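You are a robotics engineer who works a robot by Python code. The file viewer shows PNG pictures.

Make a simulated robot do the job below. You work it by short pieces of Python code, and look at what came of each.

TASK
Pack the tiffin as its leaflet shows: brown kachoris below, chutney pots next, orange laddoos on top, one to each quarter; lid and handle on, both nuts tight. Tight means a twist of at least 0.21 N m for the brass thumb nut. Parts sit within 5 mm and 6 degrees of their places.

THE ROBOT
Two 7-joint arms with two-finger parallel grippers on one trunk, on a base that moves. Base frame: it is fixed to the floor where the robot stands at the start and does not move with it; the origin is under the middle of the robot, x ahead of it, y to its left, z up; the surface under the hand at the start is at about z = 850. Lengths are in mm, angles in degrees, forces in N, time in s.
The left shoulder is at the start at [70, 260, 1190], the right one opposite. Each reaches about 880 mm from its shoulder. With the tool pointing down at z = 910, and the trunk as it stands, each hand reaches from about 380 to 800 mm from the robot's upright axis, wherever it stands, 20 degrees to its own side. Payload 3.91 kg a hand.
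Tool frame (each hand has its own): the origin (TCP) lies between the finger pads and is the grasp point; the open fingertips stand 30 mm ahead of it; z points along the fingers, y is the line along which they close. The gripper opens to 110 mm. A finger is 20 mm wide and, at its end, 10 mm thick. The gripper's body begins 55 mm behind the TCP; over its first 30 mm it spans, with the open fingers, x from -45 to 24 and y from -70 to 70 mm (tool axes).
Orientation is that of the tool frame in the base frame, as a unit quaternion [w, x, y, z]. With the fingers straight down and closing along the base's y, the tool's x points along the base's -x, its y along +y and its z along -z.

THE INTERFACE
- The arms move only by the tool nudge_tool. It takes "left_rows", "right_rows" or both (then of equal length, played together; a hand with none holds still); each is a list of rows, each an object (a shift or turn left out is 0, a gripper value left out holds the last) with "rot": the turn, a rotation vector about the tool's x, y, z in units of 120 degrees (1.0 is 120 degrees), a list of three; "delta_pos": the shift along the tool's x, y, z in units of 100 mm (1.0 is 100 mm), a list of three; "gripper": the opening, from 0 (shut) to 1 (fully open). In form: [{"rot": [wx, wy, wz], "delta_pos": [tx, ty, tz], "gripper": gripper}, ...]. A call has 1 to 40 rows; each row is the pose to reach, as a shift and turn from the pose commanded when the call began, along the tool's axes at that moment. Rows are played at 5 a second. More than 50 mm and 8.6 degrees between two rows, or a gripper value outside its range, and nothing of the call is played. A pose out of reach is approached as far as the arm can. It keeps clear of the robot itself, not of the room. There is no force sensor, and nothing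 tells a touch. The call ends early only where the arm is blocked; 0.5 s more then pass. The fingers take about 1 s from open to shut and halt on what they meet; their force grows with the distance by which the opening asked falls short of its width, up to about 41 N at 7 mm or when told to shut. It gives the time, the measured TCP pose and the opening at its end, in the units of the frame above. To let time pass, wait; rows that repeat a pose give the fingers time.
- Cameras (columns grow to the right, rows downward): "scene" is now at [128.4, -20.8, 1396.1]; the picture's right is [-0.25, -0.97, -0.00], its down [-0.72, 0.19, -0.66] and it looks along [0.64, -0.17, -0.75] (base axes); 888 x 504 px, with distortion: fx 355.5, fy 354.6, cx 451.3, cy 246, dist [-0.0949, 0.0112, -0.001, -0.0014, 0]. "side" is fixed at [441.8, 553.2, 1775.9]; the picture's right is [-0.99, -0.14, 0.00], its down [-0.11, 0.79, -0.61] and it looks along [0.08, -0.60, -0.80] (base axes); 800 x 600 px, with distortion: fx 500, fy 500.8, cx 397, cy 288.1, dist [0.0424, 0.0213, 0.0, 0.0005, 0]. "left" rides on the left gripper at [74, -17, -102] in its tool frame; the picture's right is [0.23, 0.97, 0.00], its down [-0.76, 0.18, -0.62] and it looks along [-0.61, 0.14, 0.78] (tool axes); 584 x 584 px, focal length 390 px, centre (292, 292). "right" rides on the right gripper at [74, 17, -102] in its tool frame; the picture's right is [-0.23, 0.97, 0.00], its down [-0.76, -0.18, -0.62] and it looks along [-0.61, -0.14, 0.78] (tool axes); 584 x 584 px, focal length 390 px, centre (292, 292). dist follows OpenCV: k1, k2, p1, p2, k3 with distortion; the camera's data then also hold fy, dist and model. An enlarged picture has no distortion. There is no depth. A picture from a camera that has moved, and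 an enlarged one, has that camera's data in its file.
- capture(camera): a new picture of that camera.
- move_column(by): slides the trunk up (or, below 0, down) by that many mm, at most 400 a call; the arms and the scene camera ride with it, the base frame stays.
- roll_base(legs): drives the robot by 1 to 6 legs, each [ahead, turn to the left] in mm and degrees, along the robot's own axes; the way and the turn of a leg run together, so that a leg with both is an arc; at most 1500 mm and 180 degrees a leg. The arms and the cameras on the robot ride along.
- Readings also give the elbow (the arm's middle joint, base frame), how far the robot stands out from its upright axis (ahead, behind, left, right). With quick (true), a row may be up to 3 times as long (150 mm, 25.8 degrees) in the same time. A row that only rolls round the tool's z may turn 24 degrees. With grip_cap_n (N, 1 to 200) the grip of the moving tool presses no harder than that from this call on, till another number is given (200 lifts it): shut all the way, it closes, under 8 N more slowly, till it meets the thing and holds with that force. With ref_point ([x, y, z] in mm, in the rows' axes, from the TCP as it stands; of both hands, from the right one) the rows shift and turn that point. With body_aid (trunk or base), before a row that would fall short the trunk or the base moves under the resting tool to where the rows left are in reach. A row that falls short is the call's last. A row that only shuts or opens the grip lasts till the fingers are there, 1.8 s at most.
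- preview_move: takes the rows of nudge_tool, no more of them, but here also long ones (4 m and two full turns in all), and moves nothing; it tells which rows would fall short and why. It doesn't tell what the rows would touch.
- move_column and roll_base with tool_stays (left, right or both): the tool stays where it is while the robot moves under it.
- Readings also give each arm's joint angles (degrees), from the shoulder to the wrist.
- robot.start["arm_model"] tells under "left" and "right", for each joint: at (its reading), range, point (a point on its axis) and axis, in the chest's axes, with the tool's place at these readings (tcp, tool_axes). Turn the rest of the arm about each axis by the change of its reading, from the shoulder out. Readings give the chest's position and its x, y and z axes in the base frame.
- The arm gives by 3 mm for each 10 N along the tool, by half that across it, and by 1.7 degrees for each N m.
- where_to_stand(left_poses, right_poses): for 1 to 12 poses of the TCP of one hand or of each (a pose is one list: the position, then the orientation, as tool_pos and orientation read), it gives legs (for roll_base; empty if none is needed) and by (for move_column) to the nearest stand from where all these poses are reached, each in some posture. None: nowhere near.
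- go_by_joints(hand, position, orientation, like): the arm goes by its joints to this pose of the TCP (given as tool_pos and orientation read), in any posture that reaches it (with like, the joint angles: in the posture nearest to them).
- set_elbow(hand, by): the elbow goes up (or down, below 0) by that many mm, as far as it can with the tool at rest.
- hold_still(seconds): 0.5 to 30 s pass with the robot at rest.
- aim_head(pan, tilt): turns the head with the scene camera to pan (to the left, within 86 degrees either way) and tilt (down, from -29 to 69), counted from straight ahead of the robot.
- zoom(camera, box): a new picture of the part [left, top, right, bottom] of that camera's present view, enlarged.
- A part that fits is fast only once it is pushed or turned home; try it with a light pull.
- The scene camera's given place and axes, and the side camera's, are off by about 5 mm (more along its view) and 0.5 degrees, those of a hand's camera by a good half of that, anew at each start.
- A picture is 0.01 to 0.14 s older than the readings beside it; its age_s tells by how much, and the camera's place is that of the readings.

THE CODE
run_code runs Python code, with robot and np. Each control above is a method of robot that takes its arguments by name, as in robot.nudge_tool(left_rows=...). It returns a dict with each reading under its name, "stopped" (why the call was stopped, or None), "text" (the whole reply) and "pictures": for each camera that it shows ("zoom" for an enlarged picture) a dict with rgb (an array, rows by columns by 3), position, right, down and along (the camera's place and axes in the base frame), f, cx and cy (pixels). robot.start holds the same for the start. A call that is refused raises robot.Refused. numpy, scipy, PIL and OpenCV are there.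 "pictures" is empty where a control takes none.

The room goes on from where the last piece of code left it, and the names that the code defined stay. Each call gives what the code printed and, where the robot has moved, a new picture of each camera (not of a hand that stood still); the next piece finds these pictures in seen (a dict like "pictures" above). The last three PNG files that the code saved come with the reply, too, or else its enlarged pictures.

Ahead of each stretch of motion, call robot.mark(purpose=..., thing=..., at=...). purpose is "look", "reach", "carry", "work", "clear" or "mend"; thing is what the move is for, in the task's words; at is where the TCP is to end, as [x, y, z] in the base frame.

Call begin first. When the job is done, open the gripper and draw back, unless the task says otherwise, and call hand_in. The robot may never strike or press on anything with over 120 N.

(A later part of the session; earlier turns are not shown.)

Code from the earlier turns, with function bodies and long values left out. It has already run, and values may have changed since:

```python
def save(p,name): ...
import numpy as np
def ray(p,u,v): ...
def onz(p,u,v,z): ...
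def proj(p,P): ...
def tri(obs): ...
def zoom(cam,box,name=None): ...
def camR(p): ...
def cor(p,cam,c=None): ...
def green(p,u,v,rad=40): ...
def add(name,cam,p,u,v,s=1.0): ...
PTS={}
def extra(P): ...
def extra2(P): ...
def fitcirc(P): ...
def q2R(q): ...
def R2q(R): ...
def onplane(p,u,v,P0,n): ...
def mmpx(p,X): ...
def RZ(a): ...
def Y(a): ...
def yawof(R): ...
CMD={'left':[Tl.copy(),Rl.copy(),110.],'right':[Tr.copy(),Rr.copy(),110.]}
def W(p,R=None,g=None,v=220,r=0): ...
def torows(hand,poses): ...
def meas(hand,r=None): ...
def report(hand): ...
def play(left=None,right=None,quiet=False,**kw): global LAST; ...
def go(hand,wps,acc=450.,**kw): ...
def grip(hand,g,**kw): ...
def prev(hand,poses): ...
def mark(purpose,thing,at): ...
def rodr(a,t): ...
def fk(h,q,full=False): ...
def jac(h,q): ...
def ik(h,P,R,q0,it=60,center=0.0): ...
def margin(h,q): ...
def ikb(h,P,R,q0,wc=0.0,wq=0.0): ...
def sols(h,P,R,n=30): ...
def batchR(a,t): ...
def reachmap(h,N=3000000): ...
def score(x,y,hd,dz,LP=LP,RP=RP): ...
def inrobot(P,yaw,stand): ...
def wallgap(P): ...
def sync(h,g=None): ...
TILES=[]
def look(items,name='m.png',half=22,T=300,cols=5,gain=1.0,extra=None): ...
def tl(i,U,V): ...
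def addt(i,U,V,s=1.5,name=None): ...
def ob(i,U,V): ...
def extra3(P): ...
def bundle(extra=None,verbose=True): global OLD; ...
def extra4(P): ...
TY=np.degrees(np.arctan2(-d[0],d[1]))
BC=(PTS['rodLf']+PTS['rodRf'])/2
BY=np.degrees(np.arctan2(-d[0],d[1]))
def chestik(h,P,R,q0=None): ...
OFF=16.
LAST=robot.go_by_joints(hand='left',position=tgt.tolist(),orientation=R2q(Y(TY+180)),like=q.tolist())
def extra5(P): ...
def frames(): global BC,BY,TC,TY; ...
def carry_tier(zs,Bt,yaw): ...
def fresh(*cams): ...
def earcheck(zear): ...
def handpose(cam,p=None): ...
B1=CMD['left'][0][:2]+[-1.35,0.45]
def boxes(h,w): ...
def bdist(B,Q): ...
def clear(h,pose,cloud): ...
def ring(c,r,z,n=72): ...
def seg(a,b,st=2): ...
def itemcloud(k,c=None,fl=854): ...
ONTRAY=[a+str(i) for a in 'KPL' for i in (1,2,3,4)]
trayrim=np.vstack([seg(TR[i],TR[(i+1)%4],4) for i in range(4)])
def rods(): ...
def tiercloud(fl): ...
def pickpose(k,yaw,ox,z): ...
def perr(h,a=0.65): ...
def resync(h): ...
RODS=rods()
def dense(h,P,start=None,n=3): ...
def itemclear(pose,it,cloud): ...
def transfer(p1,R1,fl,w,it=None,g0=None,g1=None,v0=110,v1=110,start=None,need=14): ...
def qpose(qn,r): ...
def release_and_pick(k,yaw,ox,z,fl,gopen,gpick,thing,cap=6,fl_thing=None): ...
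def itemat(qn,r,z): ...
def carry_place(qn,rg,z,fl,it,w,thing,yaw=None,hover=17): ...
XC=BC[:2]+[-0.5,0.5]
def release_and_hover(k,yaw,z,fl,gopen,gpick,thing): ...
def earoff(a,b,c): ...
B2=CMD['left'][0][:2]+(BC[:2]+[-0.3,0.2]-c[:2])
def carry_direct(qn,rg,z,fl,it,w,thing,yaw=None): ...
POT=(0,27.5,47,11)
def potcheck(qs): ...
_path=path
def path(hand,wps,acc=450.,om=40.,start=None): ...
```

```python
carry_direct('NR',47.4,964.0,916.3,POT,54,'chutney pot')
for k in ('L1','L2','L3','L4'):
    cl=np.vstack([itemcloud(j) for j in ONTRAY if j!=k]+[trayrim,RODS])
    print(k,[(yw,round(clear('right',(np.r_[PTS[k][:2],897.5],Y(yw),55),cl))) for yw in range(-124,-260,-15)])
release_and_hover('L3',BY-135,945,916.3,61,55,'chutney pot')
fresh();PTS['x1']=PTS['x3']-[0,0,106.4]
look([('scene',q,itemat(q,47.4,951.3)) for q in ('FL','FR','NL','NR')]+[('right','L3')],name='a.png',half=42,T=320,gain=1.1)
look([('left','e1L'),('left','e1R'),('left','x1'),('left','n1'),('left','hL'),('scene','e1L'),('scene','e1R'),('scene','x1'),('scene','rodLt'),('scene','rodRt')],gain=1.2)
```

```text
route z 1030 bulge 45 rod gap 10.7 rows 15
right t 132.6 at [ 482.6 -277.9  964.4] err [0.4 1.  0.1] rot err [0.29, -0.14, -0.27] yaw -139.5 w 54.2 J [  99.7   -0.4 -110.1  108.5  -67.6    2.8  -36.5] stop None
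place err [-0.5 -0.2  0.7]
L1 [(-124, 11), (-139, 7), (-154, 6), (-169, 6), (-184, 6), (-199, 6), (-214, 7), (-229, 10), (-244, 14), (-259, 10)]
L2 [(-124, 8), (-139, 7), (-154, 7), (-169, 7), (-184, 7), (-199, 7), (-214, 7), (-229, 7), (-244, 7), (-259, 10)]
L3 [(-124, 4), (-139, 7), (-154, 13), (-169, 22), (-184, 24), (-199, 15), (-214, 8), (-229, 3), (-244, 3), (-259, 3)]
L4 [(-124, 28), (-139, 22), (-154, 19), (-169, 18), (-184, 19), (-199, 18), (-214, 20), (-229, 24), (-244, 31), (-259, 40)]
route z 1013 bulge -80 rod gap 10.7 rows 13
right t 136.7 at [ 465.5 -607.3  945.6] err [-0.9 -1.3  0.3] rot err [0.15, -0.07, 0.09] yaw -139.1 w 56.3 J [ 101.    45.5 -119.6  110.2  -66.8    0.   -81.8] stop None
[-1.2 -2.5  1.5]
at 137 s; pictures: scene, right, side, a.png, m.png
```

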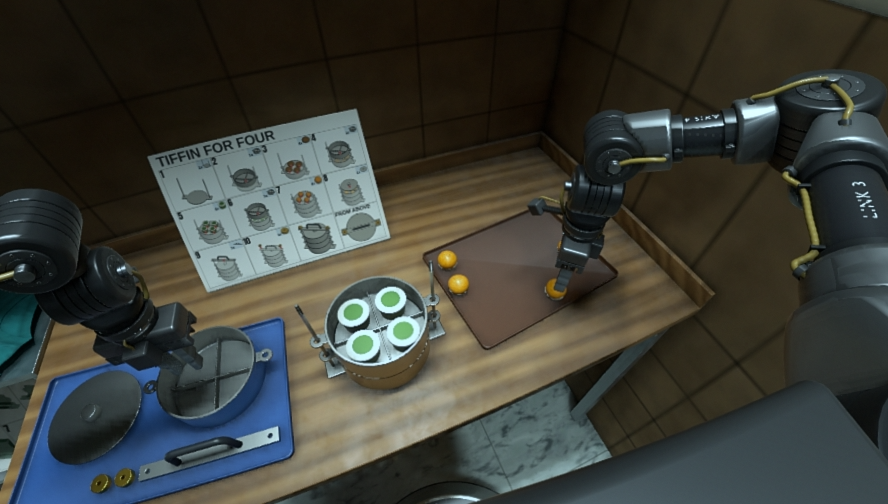

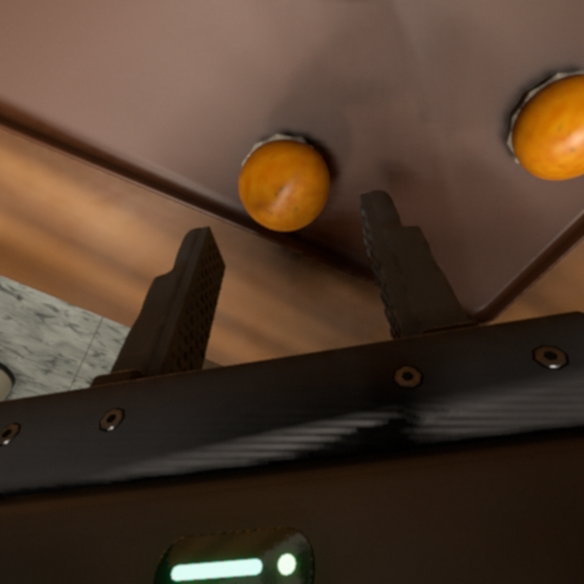

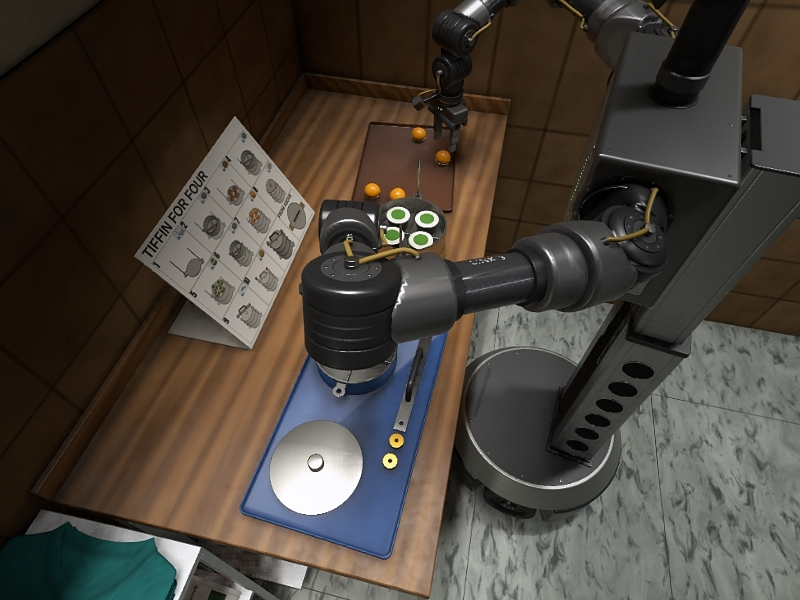

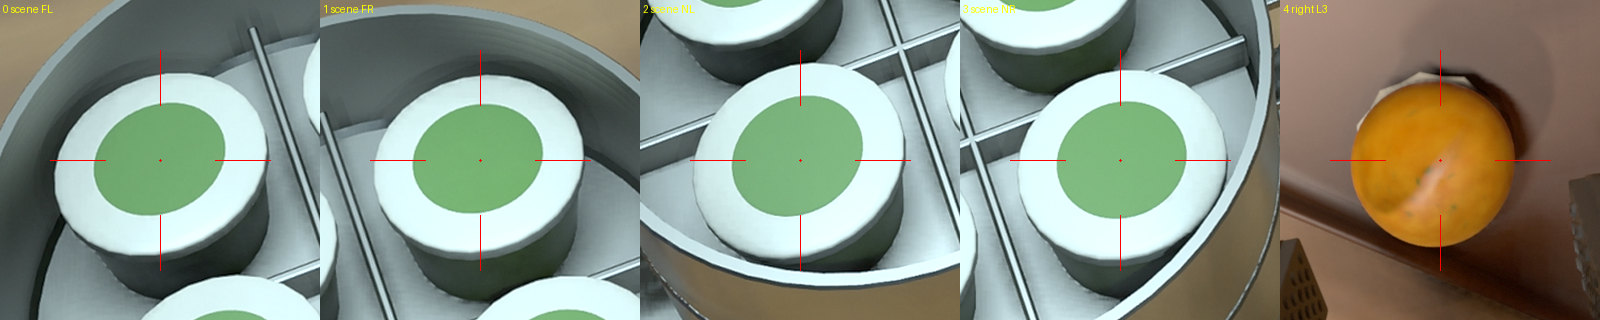

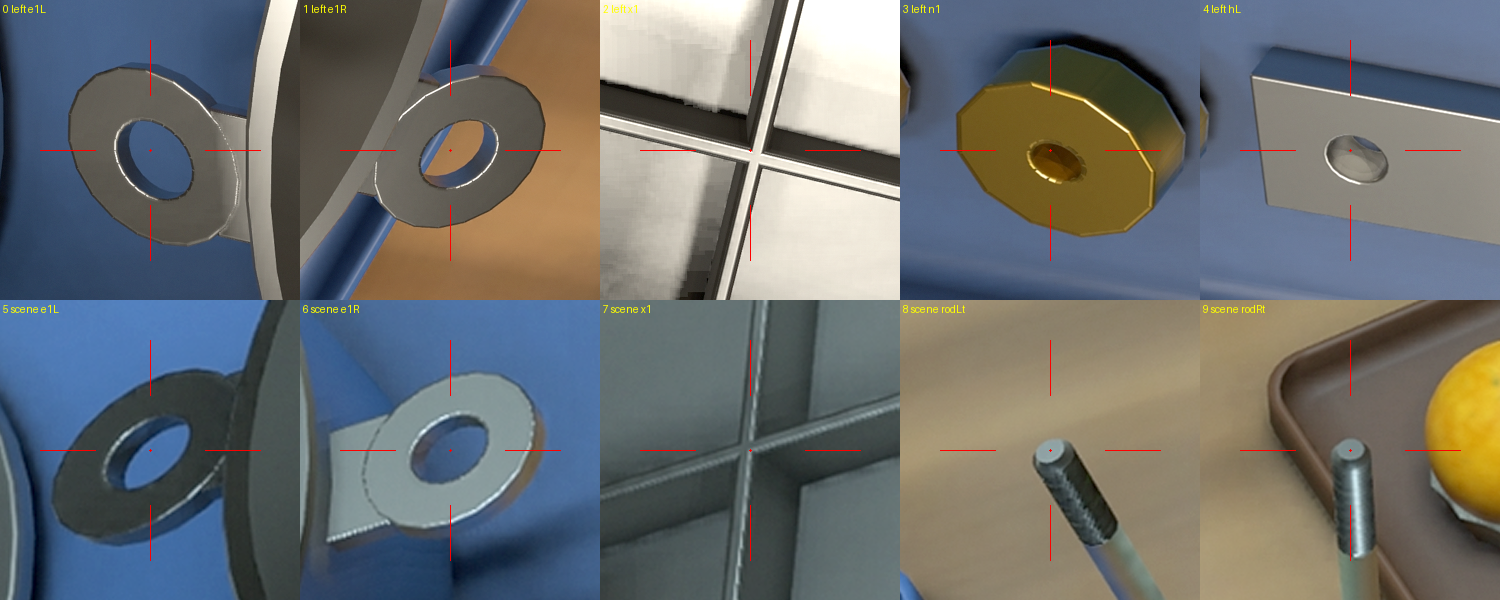

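```python
G=(PTS['e1L']+PTS['e1R'])/2+RZ(TY)@[-OFF,0,0]
mark('reach','third tier',np.r_[G[:2],892])
go('left',[W(np.r_[G[:2],917],Y(TY+180),22,v=150),W(np.r_[G[:2],891.6],v=60)])
grip('left',0)
assert 1<LAST['left_gripper_width']<4.5
B3=(B1+B2)/2+[0.2,0]
mark('carry','third tier',np.r_[B3,1001])
p=CMD['left'][0]
P=path('left',[W(np.r_[p[:2],915],CMD['left'][1],v=90,r=10),W(np.r_[p[:2]+[-10,-40],1122],v=190,r=50),W(np.r_[B3,1122],Y(BY+180.1),v=200,r=18),W(np.r_[B3,1066],v=90)],acc=350)
print(min(itemclear(x,(16,85,38,-16),RODS) for x in dense('left',P)))
play(left=P)
fresh('left','scene','side')
earcheck(1074)
```

```text
left t 138.4 at [575.1  52.7 891.1] err [ 0.5 -0.3 -0.5] rot err [0.02, 0.23, -0.29] yaw 171.7 w 22.2 J [  95.4   46.6 -124.8  116.4  -60.5   -9.5  -18.4] stop None
left t 139.0 at [574.6  52.4 891.5] err [-0.  -0.6 -0.1] rot err [-0.11, 0.01, -0.29] yaw 171.7 w 2.6 J [  95.5   46.6 -124.8  116.6  -60.5   -9.6  -18.2] stop None
11.636925756899473
left t 143.5 at [ 502.9 -245.9 1066.6] err [-0.1 -0.5  0.6] rot err [-0.11, 0.0, -0.22] yaw 175.6 w 2.4 J [ 114.9    3.2 -108.3  111.9  -65.1   16.9   27.9] stop None
at 143 s; pictures: scene, left, side, m.png
```

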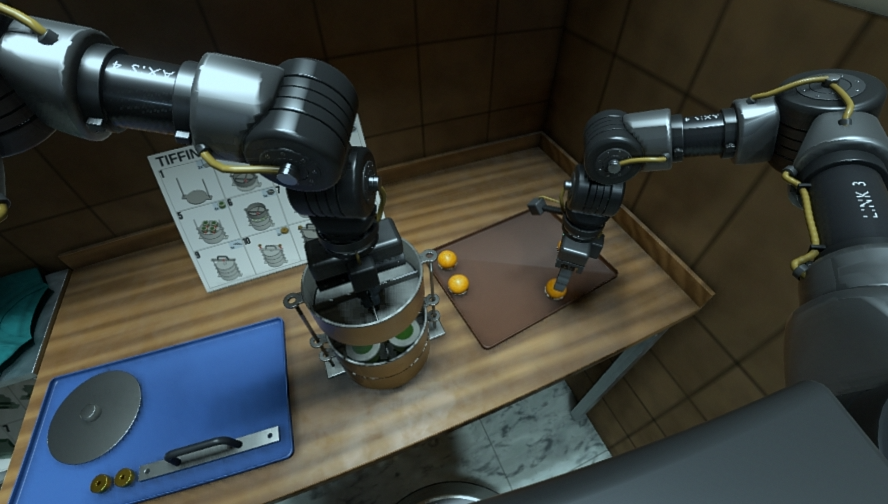

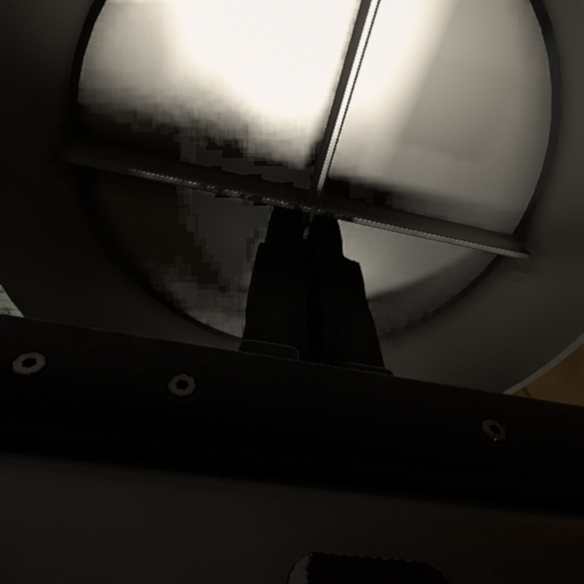

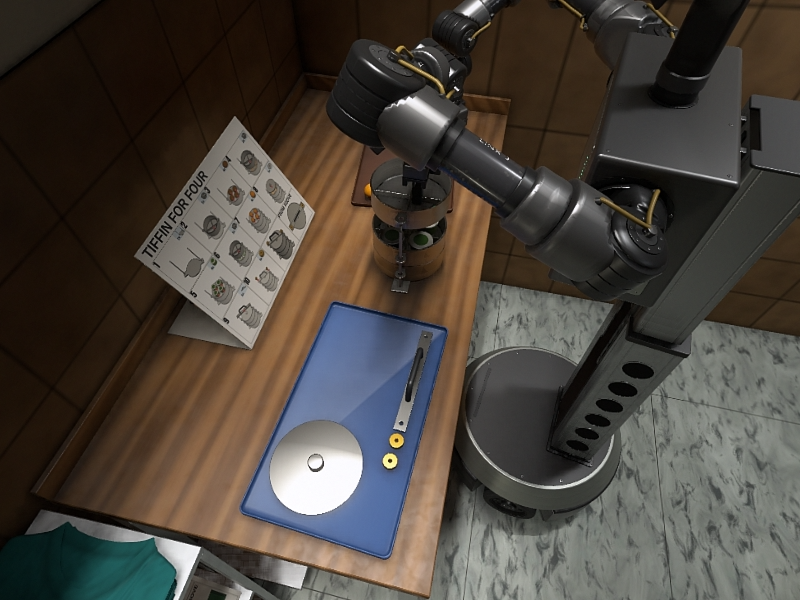

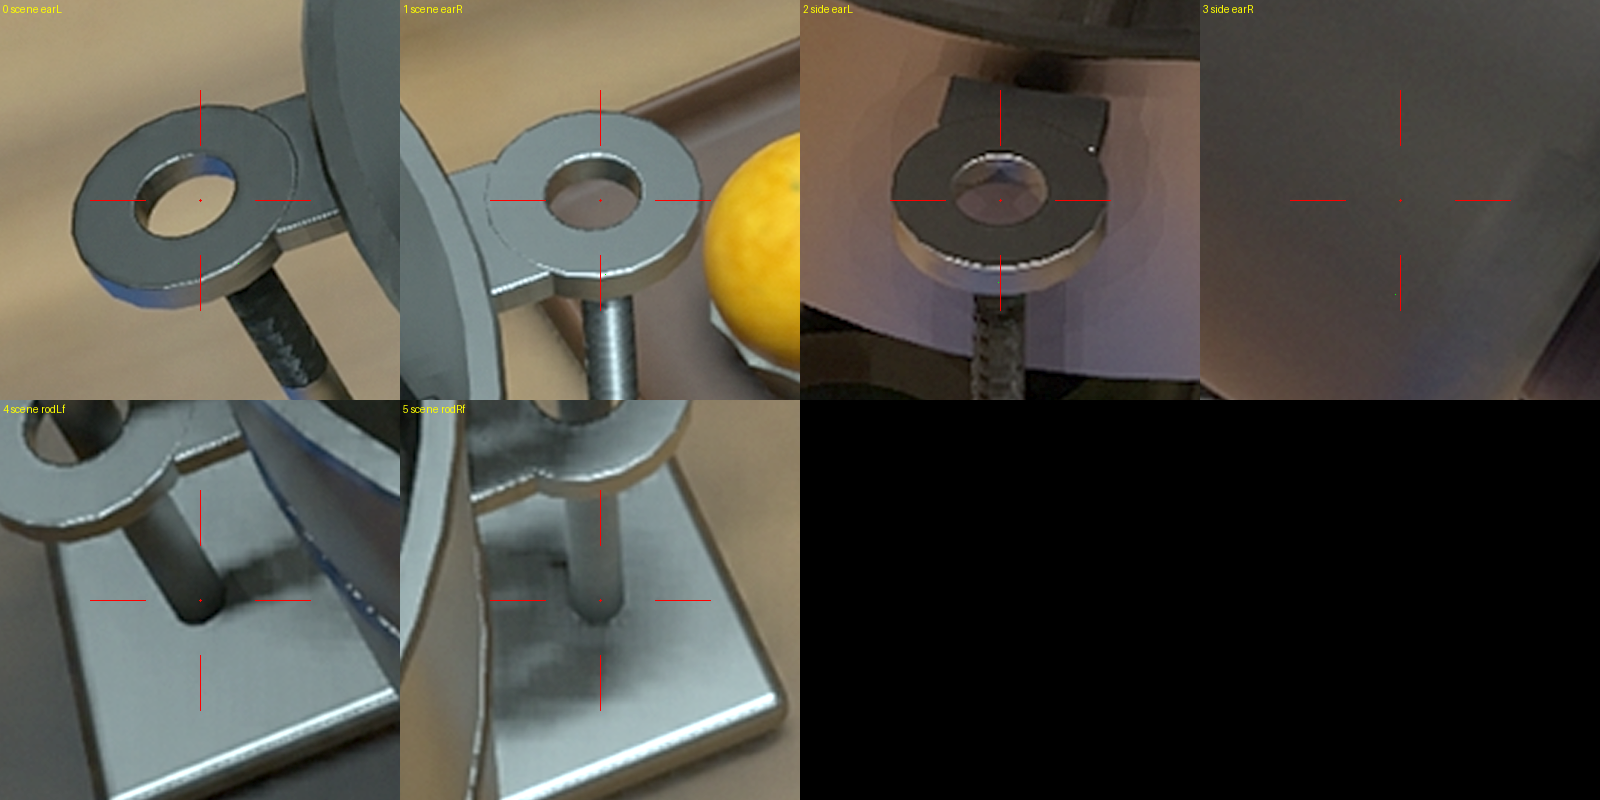

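```python
c,yw=earoff((185.5,194.5),(1000,188),(594,191));print(c-BC,yw-BY)
B4=CMD['left'][0][:2]+(BC[:2]+[-0.4,0.4]-c[:2])
zs=1066-(c[2]-1009.8)-1.3;print(B4,zs)
mark('carry','third tier',np.r_[B4,zs])
go('left',[W(np.r_[B4,1063],v=20,r=1),W(np.r_[B4,1046],v=30),W(np.r_[B4,zs+12],v=80),W(np.r_[B4,zs],v=22)])
fresh('left','scene','side');print(perr('left'))
earcheck(1009.8)
```

```text
[ 526.4 -146.4 1076.4] [0.23, 0.23] [-0.2  0.8 15.3] [-0.4  0.8 15.3] 199.91840816352246
[-0.3  0.8 15.3] -0.04959444960188186
[ 502.9 -245.8] 998.098919759876
left t 145.7 at [ 502.4 -244.8  999.9] err [-0.5  1.   1.8] rot err [-0.11, 0.12, -0.33] yaw 175.5 w 2.4 J [ 107.5    1.4 -113.4  110.3  -62.6    8.8   26.9] stop None
[-0.8  1.3  3.5]
at 146 s; pictures: scene, left, side, m.png
```

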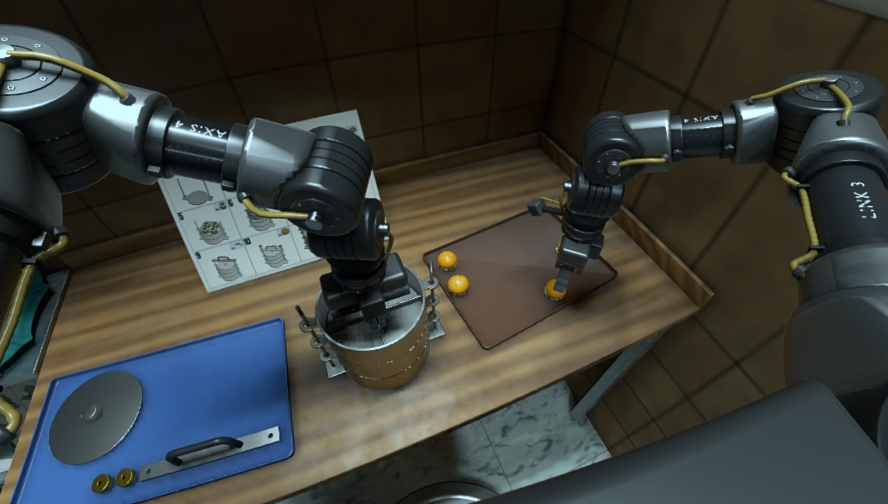

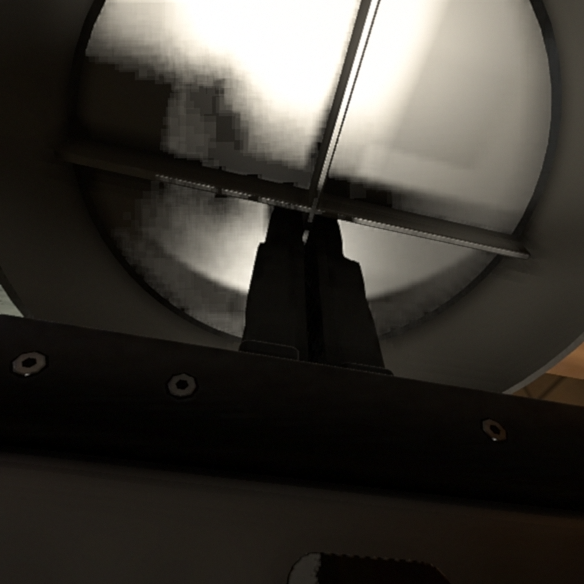

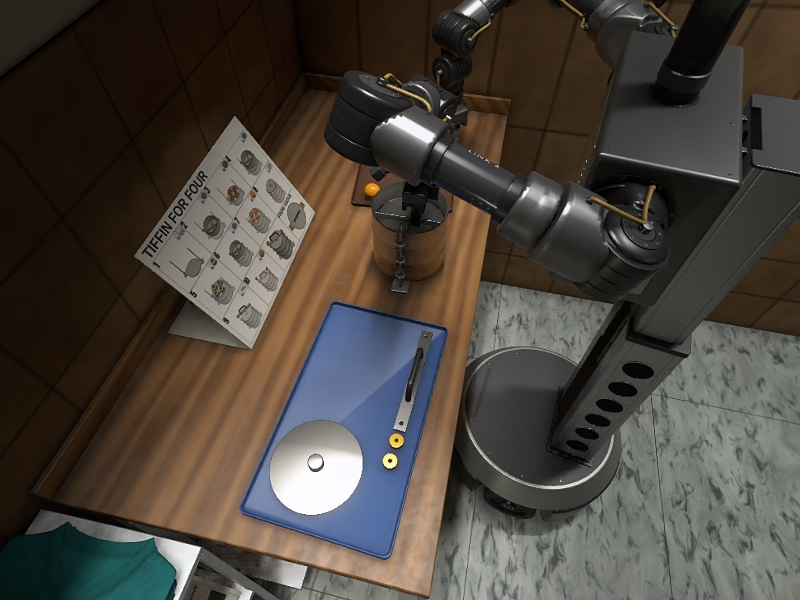

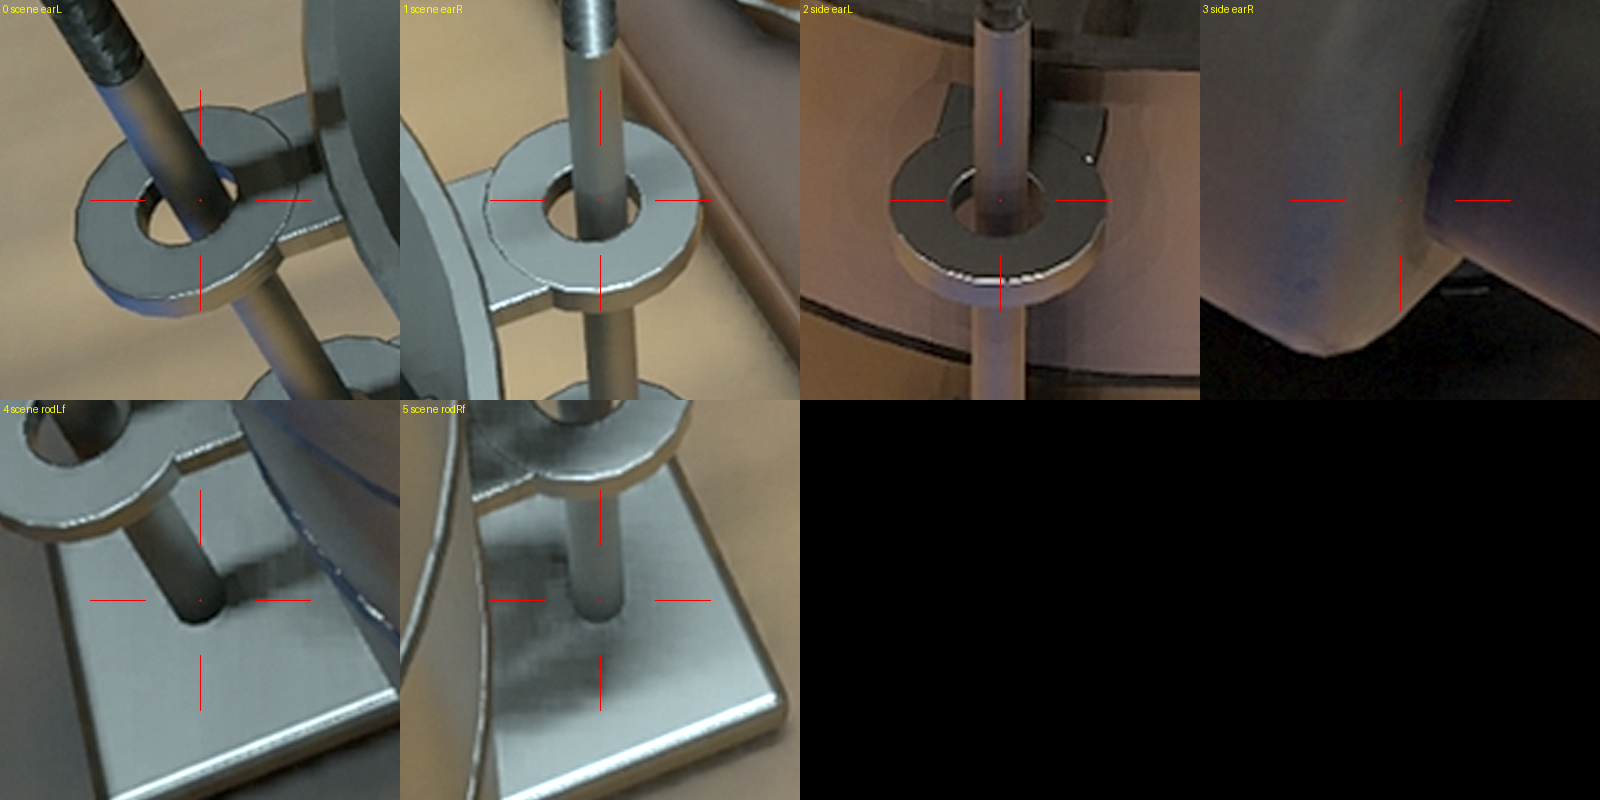

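```python
p=CMD['left'][0];K=PTS['knob']
mark('clear','third tier',np.r_[K[:2],945])
P=[(p+[0,0,1.5],CMD['left'][1],16.)]*2
P+=path('left',[W(np.r_[p[:2],1112],CMD['left'][1],16,v=170,r=35),W(np.r_[p[:2]+[45,200],1112],v=230,r=80),W(np.r_[K[:2],945],Y(BY+180),46,v=230)],start=P[-1])
print(min(clear('left',x,np.vstack([RODS,ring(BC,82,1017)])) for x in dense('left',P)))
prev('left',P[:40])
play(left=P)
fresh('right');print('L3 from hand cam',onz(*(lambda t:(cor(t[2],'right'),1433-1280,165))(('right','L3',TILES[0][2])),873.5) if False else '')
BIAS_T=np.array([-0.4,0.8,-0.2])
pk,Rk=pickpose('L3',BY-135,0,897.8)
pk[:2]+=(Rk@[-0.4,-0.6,0])[:2]
mark('reach','laddoo',pk)
go('right',[W(pk-BIAS_T+[0,0,30],Rk,v=100,r=8),W(pk-BIAS_T,v=80)])
grip('right',0,grip_cap_n=5);ONTRAY.remove('L3')
fresh();p,R=handpose('right')
PTS['xb']=np.r_[XC,982.5]
look([('scene','xb'),('right','held',np.r_[p[:2],p[2]-24.3]),('left','knob'),('scene','knob'),('side','knob')],half=42,T=320,gain=1.2)
```

```text
20.936142490754946
every row is in reach
left t 150.1 at [622.  277.5 945. ] err [0.4 0.5 0. ] rot err [0.11, -0.0, -0.35] yaw 175.4 w 46.5 J [ 109.3   72.6 -128.3   97.8  -69.7    2.9  -57. ] stop None
L3 from hand cam 
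right t 151.3 at [ 465.8 -606.4  896.4] err [-0.3 -1.5 -1.6] rot err [0.11, 0.04, 0.09] yaw -139.1 w 55.4 J [  94.6   44.2 -120.4  106.4  -62.8   -4.1  -84.1] stop None
right t 153.2 at [ 465.5 -605.   897.8] err [-0.6 -0.1 -0.2] rot err [0.11, 0.04, 0.09] yaw -139.1 w 42.3 J [  94.6   44.1 -120.4  106.5  -62.9   -4.1  -84. ] stop None
at 153 s; pictures: scene, right, left, side, m.png
```

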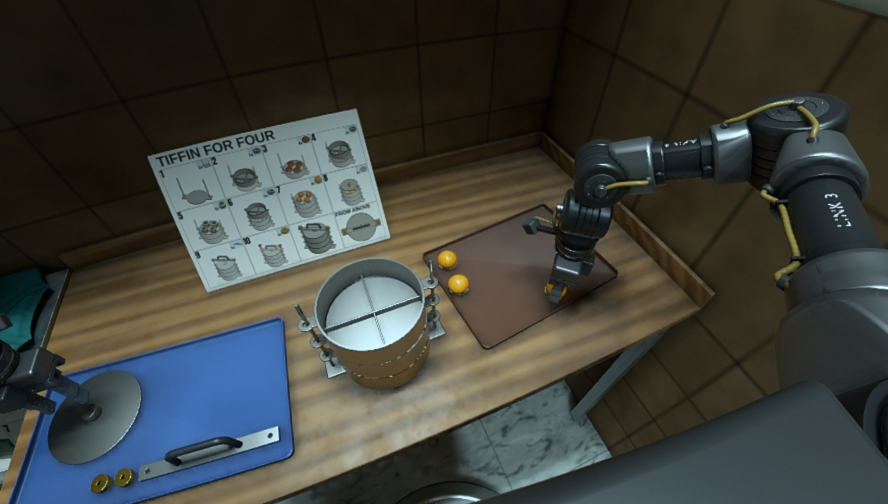

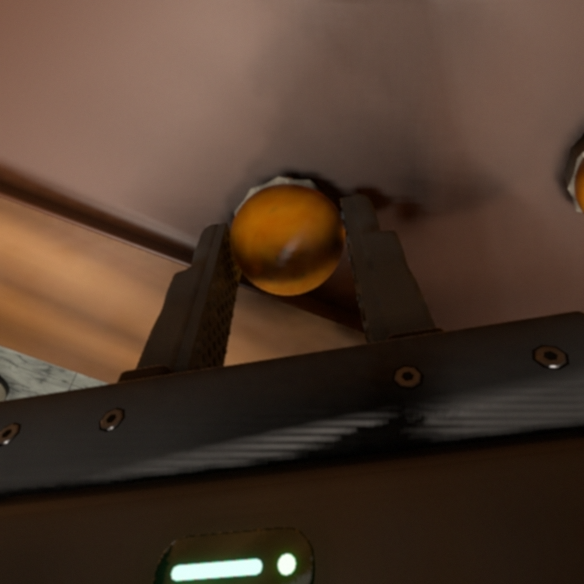

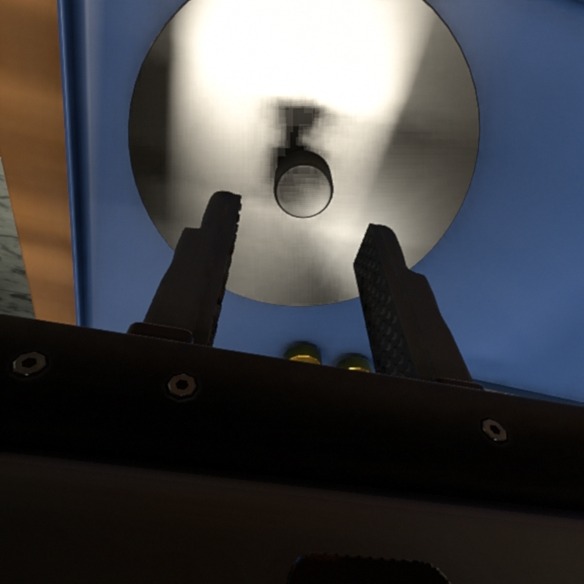

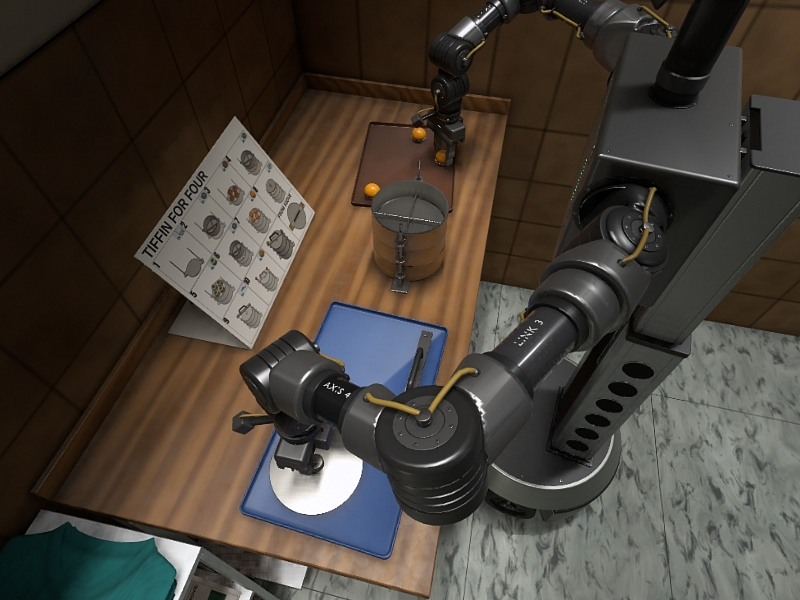

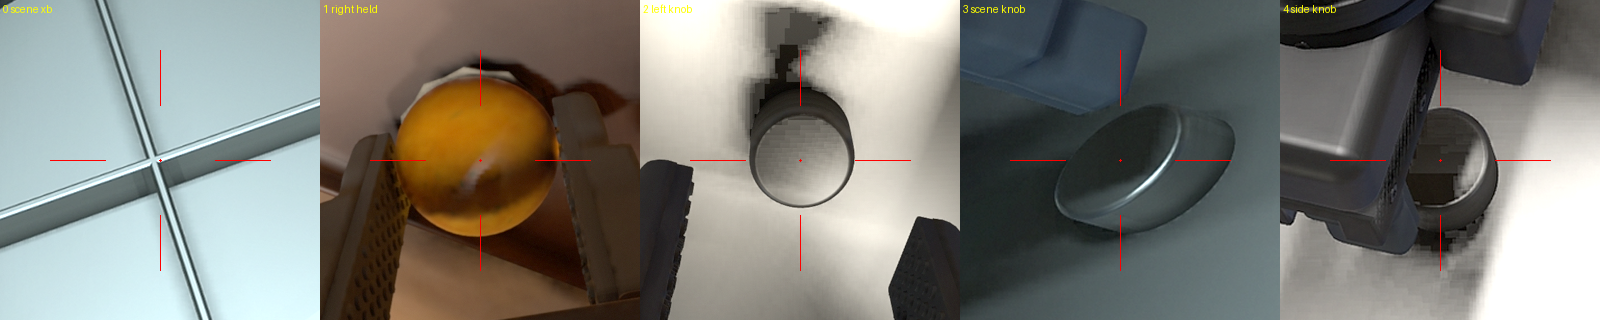

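```python
XC=XC+[0.2,0.8];BIAS_B=np.array([0.1,1.4,0.])
LAD=(0,23,44.5,4)
carry_direct('NR',47.5,1013.9,969.5,LAD,42.3,'laddoo')
fresh();p,R=handpose('right')
look([('right','held',np.r_[p[:2],p[2]-24.3]),('right','xb')],half=42,T=320,gain=1.2)
```

```text
route z 1080 bulge 30 rod gap 13.4 rows 19
right t 157.4 at [ 482.7 -277.4 1012.7] err [-0.2  0.6 -1.2] rot err [0.15, -0.07, 0.09] yaw -139.1 w 42.4 J [ 107.4   -0.1 -109.4  111.   -65.6    9.4  -34.3] stop None
place err [-0.3 -0.7 -0.5]
at 157 s; pictures: scene, right, side, m.png
```

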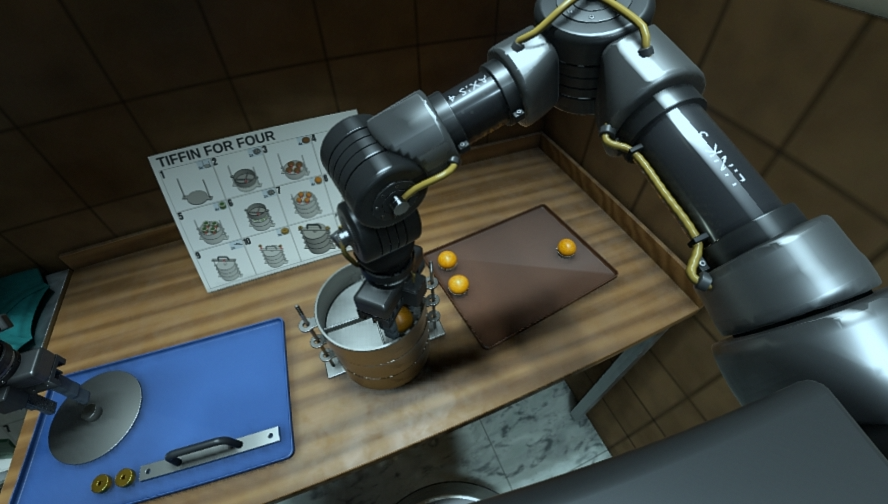

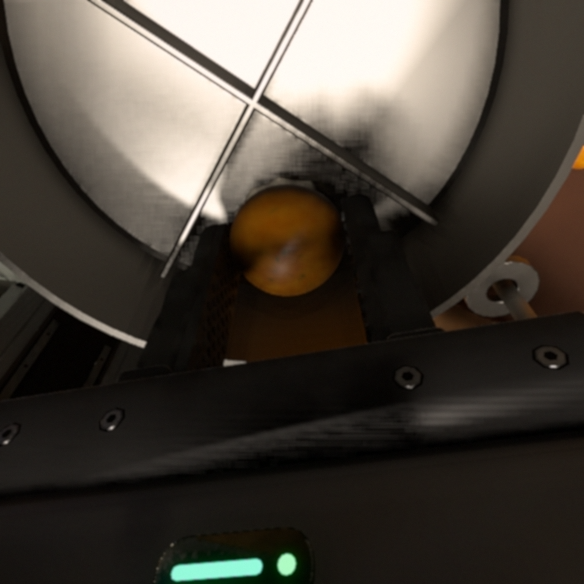

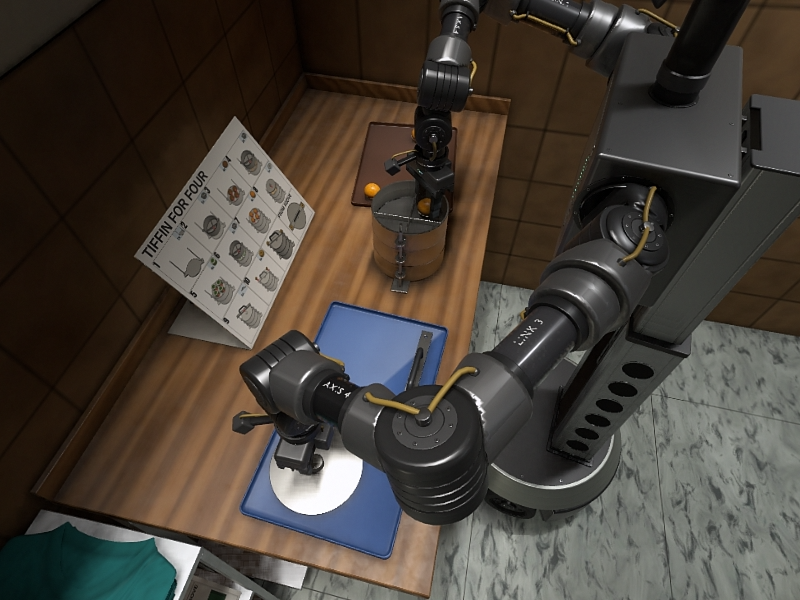

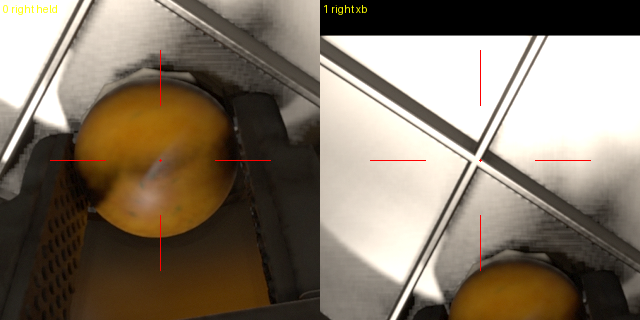

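```python
RODS=np.vstack([rods()]+[ring(PTS[k],12,z,16) for k in ('rodLt','rodRt') for z in (903,956,1010)]+[ring(BC,84,z,60) for z in range(865,970,12)])
def ladcheck(qs):
    fresh();p,R=handpose('right')
    look([('scene',q,itemat(q,47.4,989.5)) for q in qs]+[('right','held',np.r_[p[:2],p[2]-24.3])],half=42,T=320,gain=1.1)
release_and_pick('L2',BY-135,0,897.8,969.5,49,56,'laddoo',cap=5)
ladcheck(['NR'])
```

```text
route z 1066 bulge -100 rod gap 14.1 rows 15
pick gap 7.8
right t 161.7 at [ 571.4 -429.   897.7] err [-0.3  2.4 -0.3] rot err [0.29, -0.14, 0.09] yaw -139.1 w 55.9 J [  94.4   13.3 -121.4   89.4  -59.4    4.6  -68.4] stop None
pick err [-0.   1.4  0.3]
right t 163.3 at [ 571.9 -429.4  897.8] err [ 0.2  2.  -0.2] rot err [0.15, -0.07, 0.09] yaw -139.1 w 42.0 J [  94.5   13.3 -121.4   89.2  -59.5    4.7  -68.4] stop None
at 163 s; pictures: scene, right, side, m.png
```

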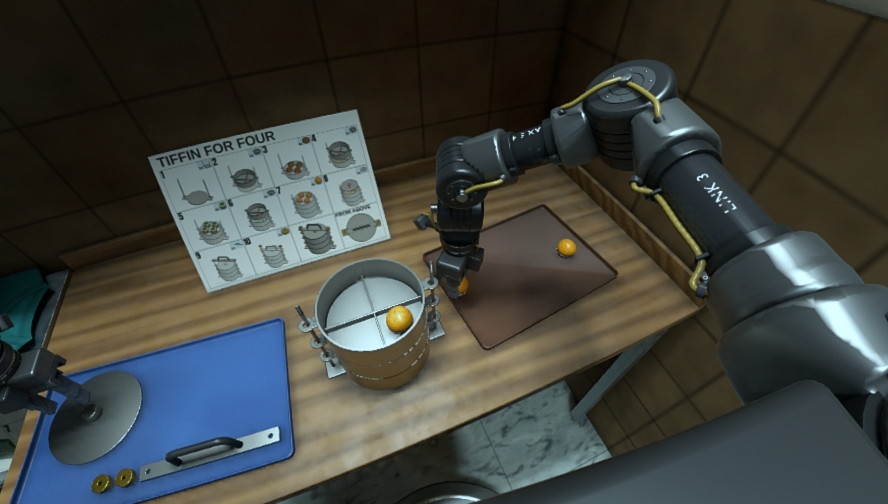

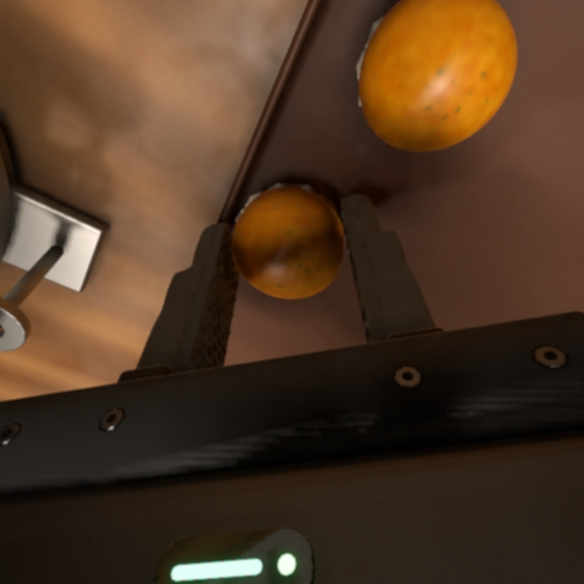

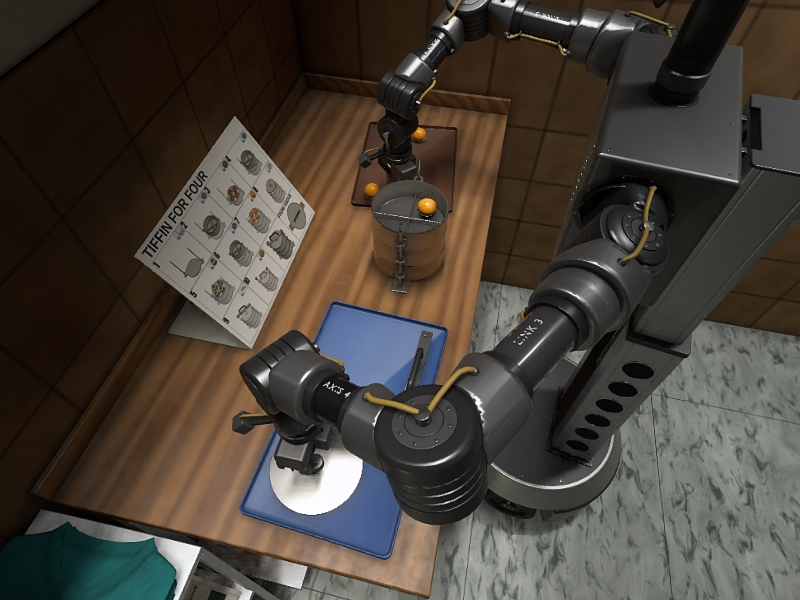

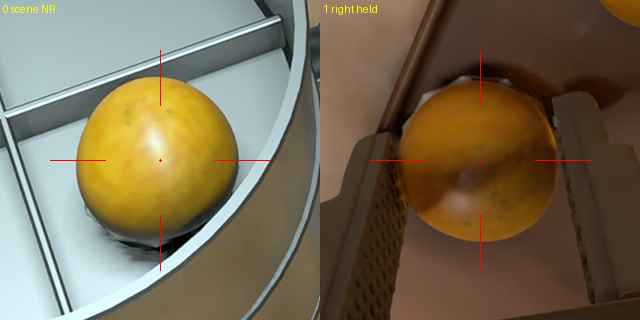

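```python
carry_direct('FL',48.3,1014.2,969.5,LAD,42.3,'laddoo')
release_and_pick('L1',BY-225,0,897.8,969.5,49,56,'laddoo',cap=5)
ladcheck(['NR','FL'])
```

```text
route z 1080 bulge 0 rod gap 13.3 rows 17
right t 167.0 at [ 555.4 -216.2 1013.5] err [-0.  -0.7 -0.7] rot err [0.15, -0.07, 0.09] yaw -139.1 w 42.0 J [ 105.4  -11.2 -109.8   86.   -67.9   16.6  -46.7] stop None
place err [-0.7 -1.2  0.1]
route z 1066 bulge 0 rod gap 16.3 rows 20
pick gap 9.7
right t 172.0 at [ 640.9 -441.4  897.1] err [-0.4 -0.5 -0.9] rot err [0.05, 0.1, -0.05] yaw 130.7 w 56.0 J [  91.     7.5 -118.5   66.3  -64.    12.     6.9] stop None
pick err [-0.4  0.  -0.9]
right t 173.4 at [ 640.4 -441.1  897.4] err [-0.9 -0.2 -0.6] rot err [0.0, 0.0, -0.05] yaw 130.7 w 41.2 J [  91.     7.6 -118.4   66.5  -64.1   11.9    7. ] stop None
at 173 s; pictures: scene, right, side, m.png
```

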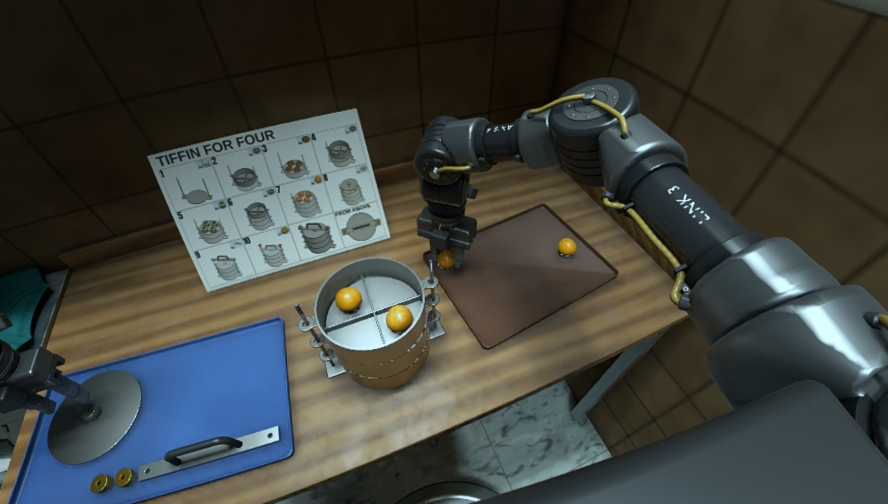

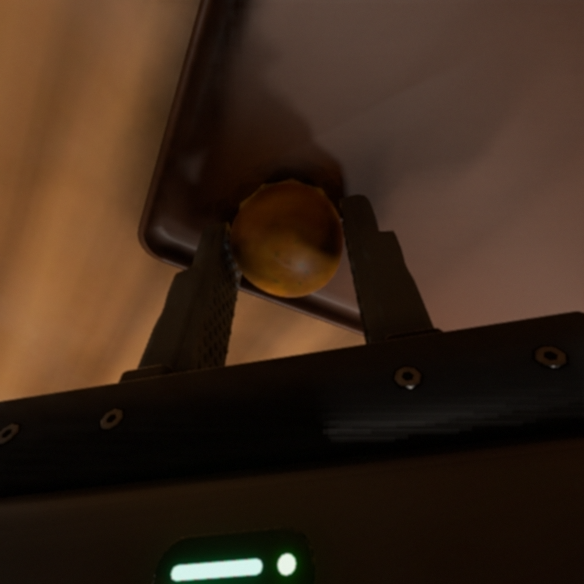

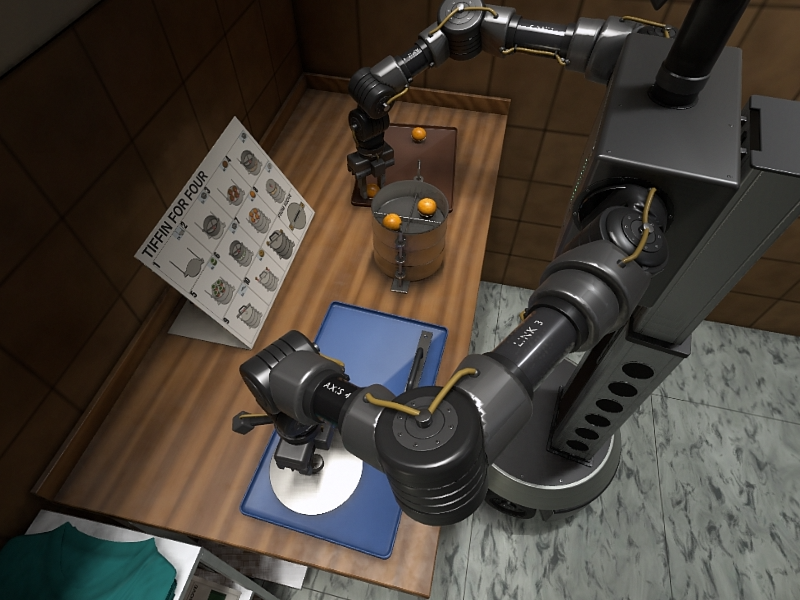

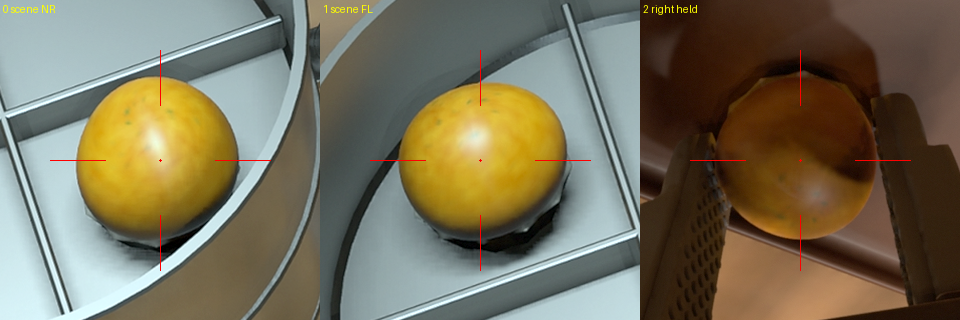

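```python
BIAS_B=np.array([-0.1,0.9,0.])
carry_direct('FR',47.3,1013.8,969.5,LAD,42,'laddoo')
release_and_pick('L4',BY-225,0,898.2,969.5,49,57,'laddoo',cap=5)
ladcheck(['NR','FL','FR'])
```

```text
route z 1080 bulge 0 rod gap 13.3 rows 16
right t 176.9 at [ 549.4 -281.1 1014.3] err [-0.5  1.2  0.5] rot err [0.05, 0.1, -0.05] yaw 130.7 w 41.3 J [ 106.8   -2.1 -112.    94.8  -66.    14.9   42.4] stop None
place err [-0.5  0.7  0.5]
route z 1066 bulge 30 rod gap 16.4 rows 18
pick gap 24.0
right t 181.8 at [ 546.3 -700.8  896.6] err [ 0.2 -0.7 -1.8] rot err [0.15, 0.06, -0.05] yaw 130.7 w 57.5 J [  94.2   39.5 -123.4   75.9  -60.6   10.5  -16.2] stop None
pick err [ 0.1 -0.4 -0.6]
right t 183.7 at [ 546.7 -700.7  896.3] err [ 0.6 -0.6 -2.1] rot err [0.15, 0.06, -0.2] yaw 130.6 w 41.7 J [  94.1   39.3 -123.4   75.7  -60.7   10.5  -16.2] stop None
at 184 s; pictures: scene, right, side, m.png
```

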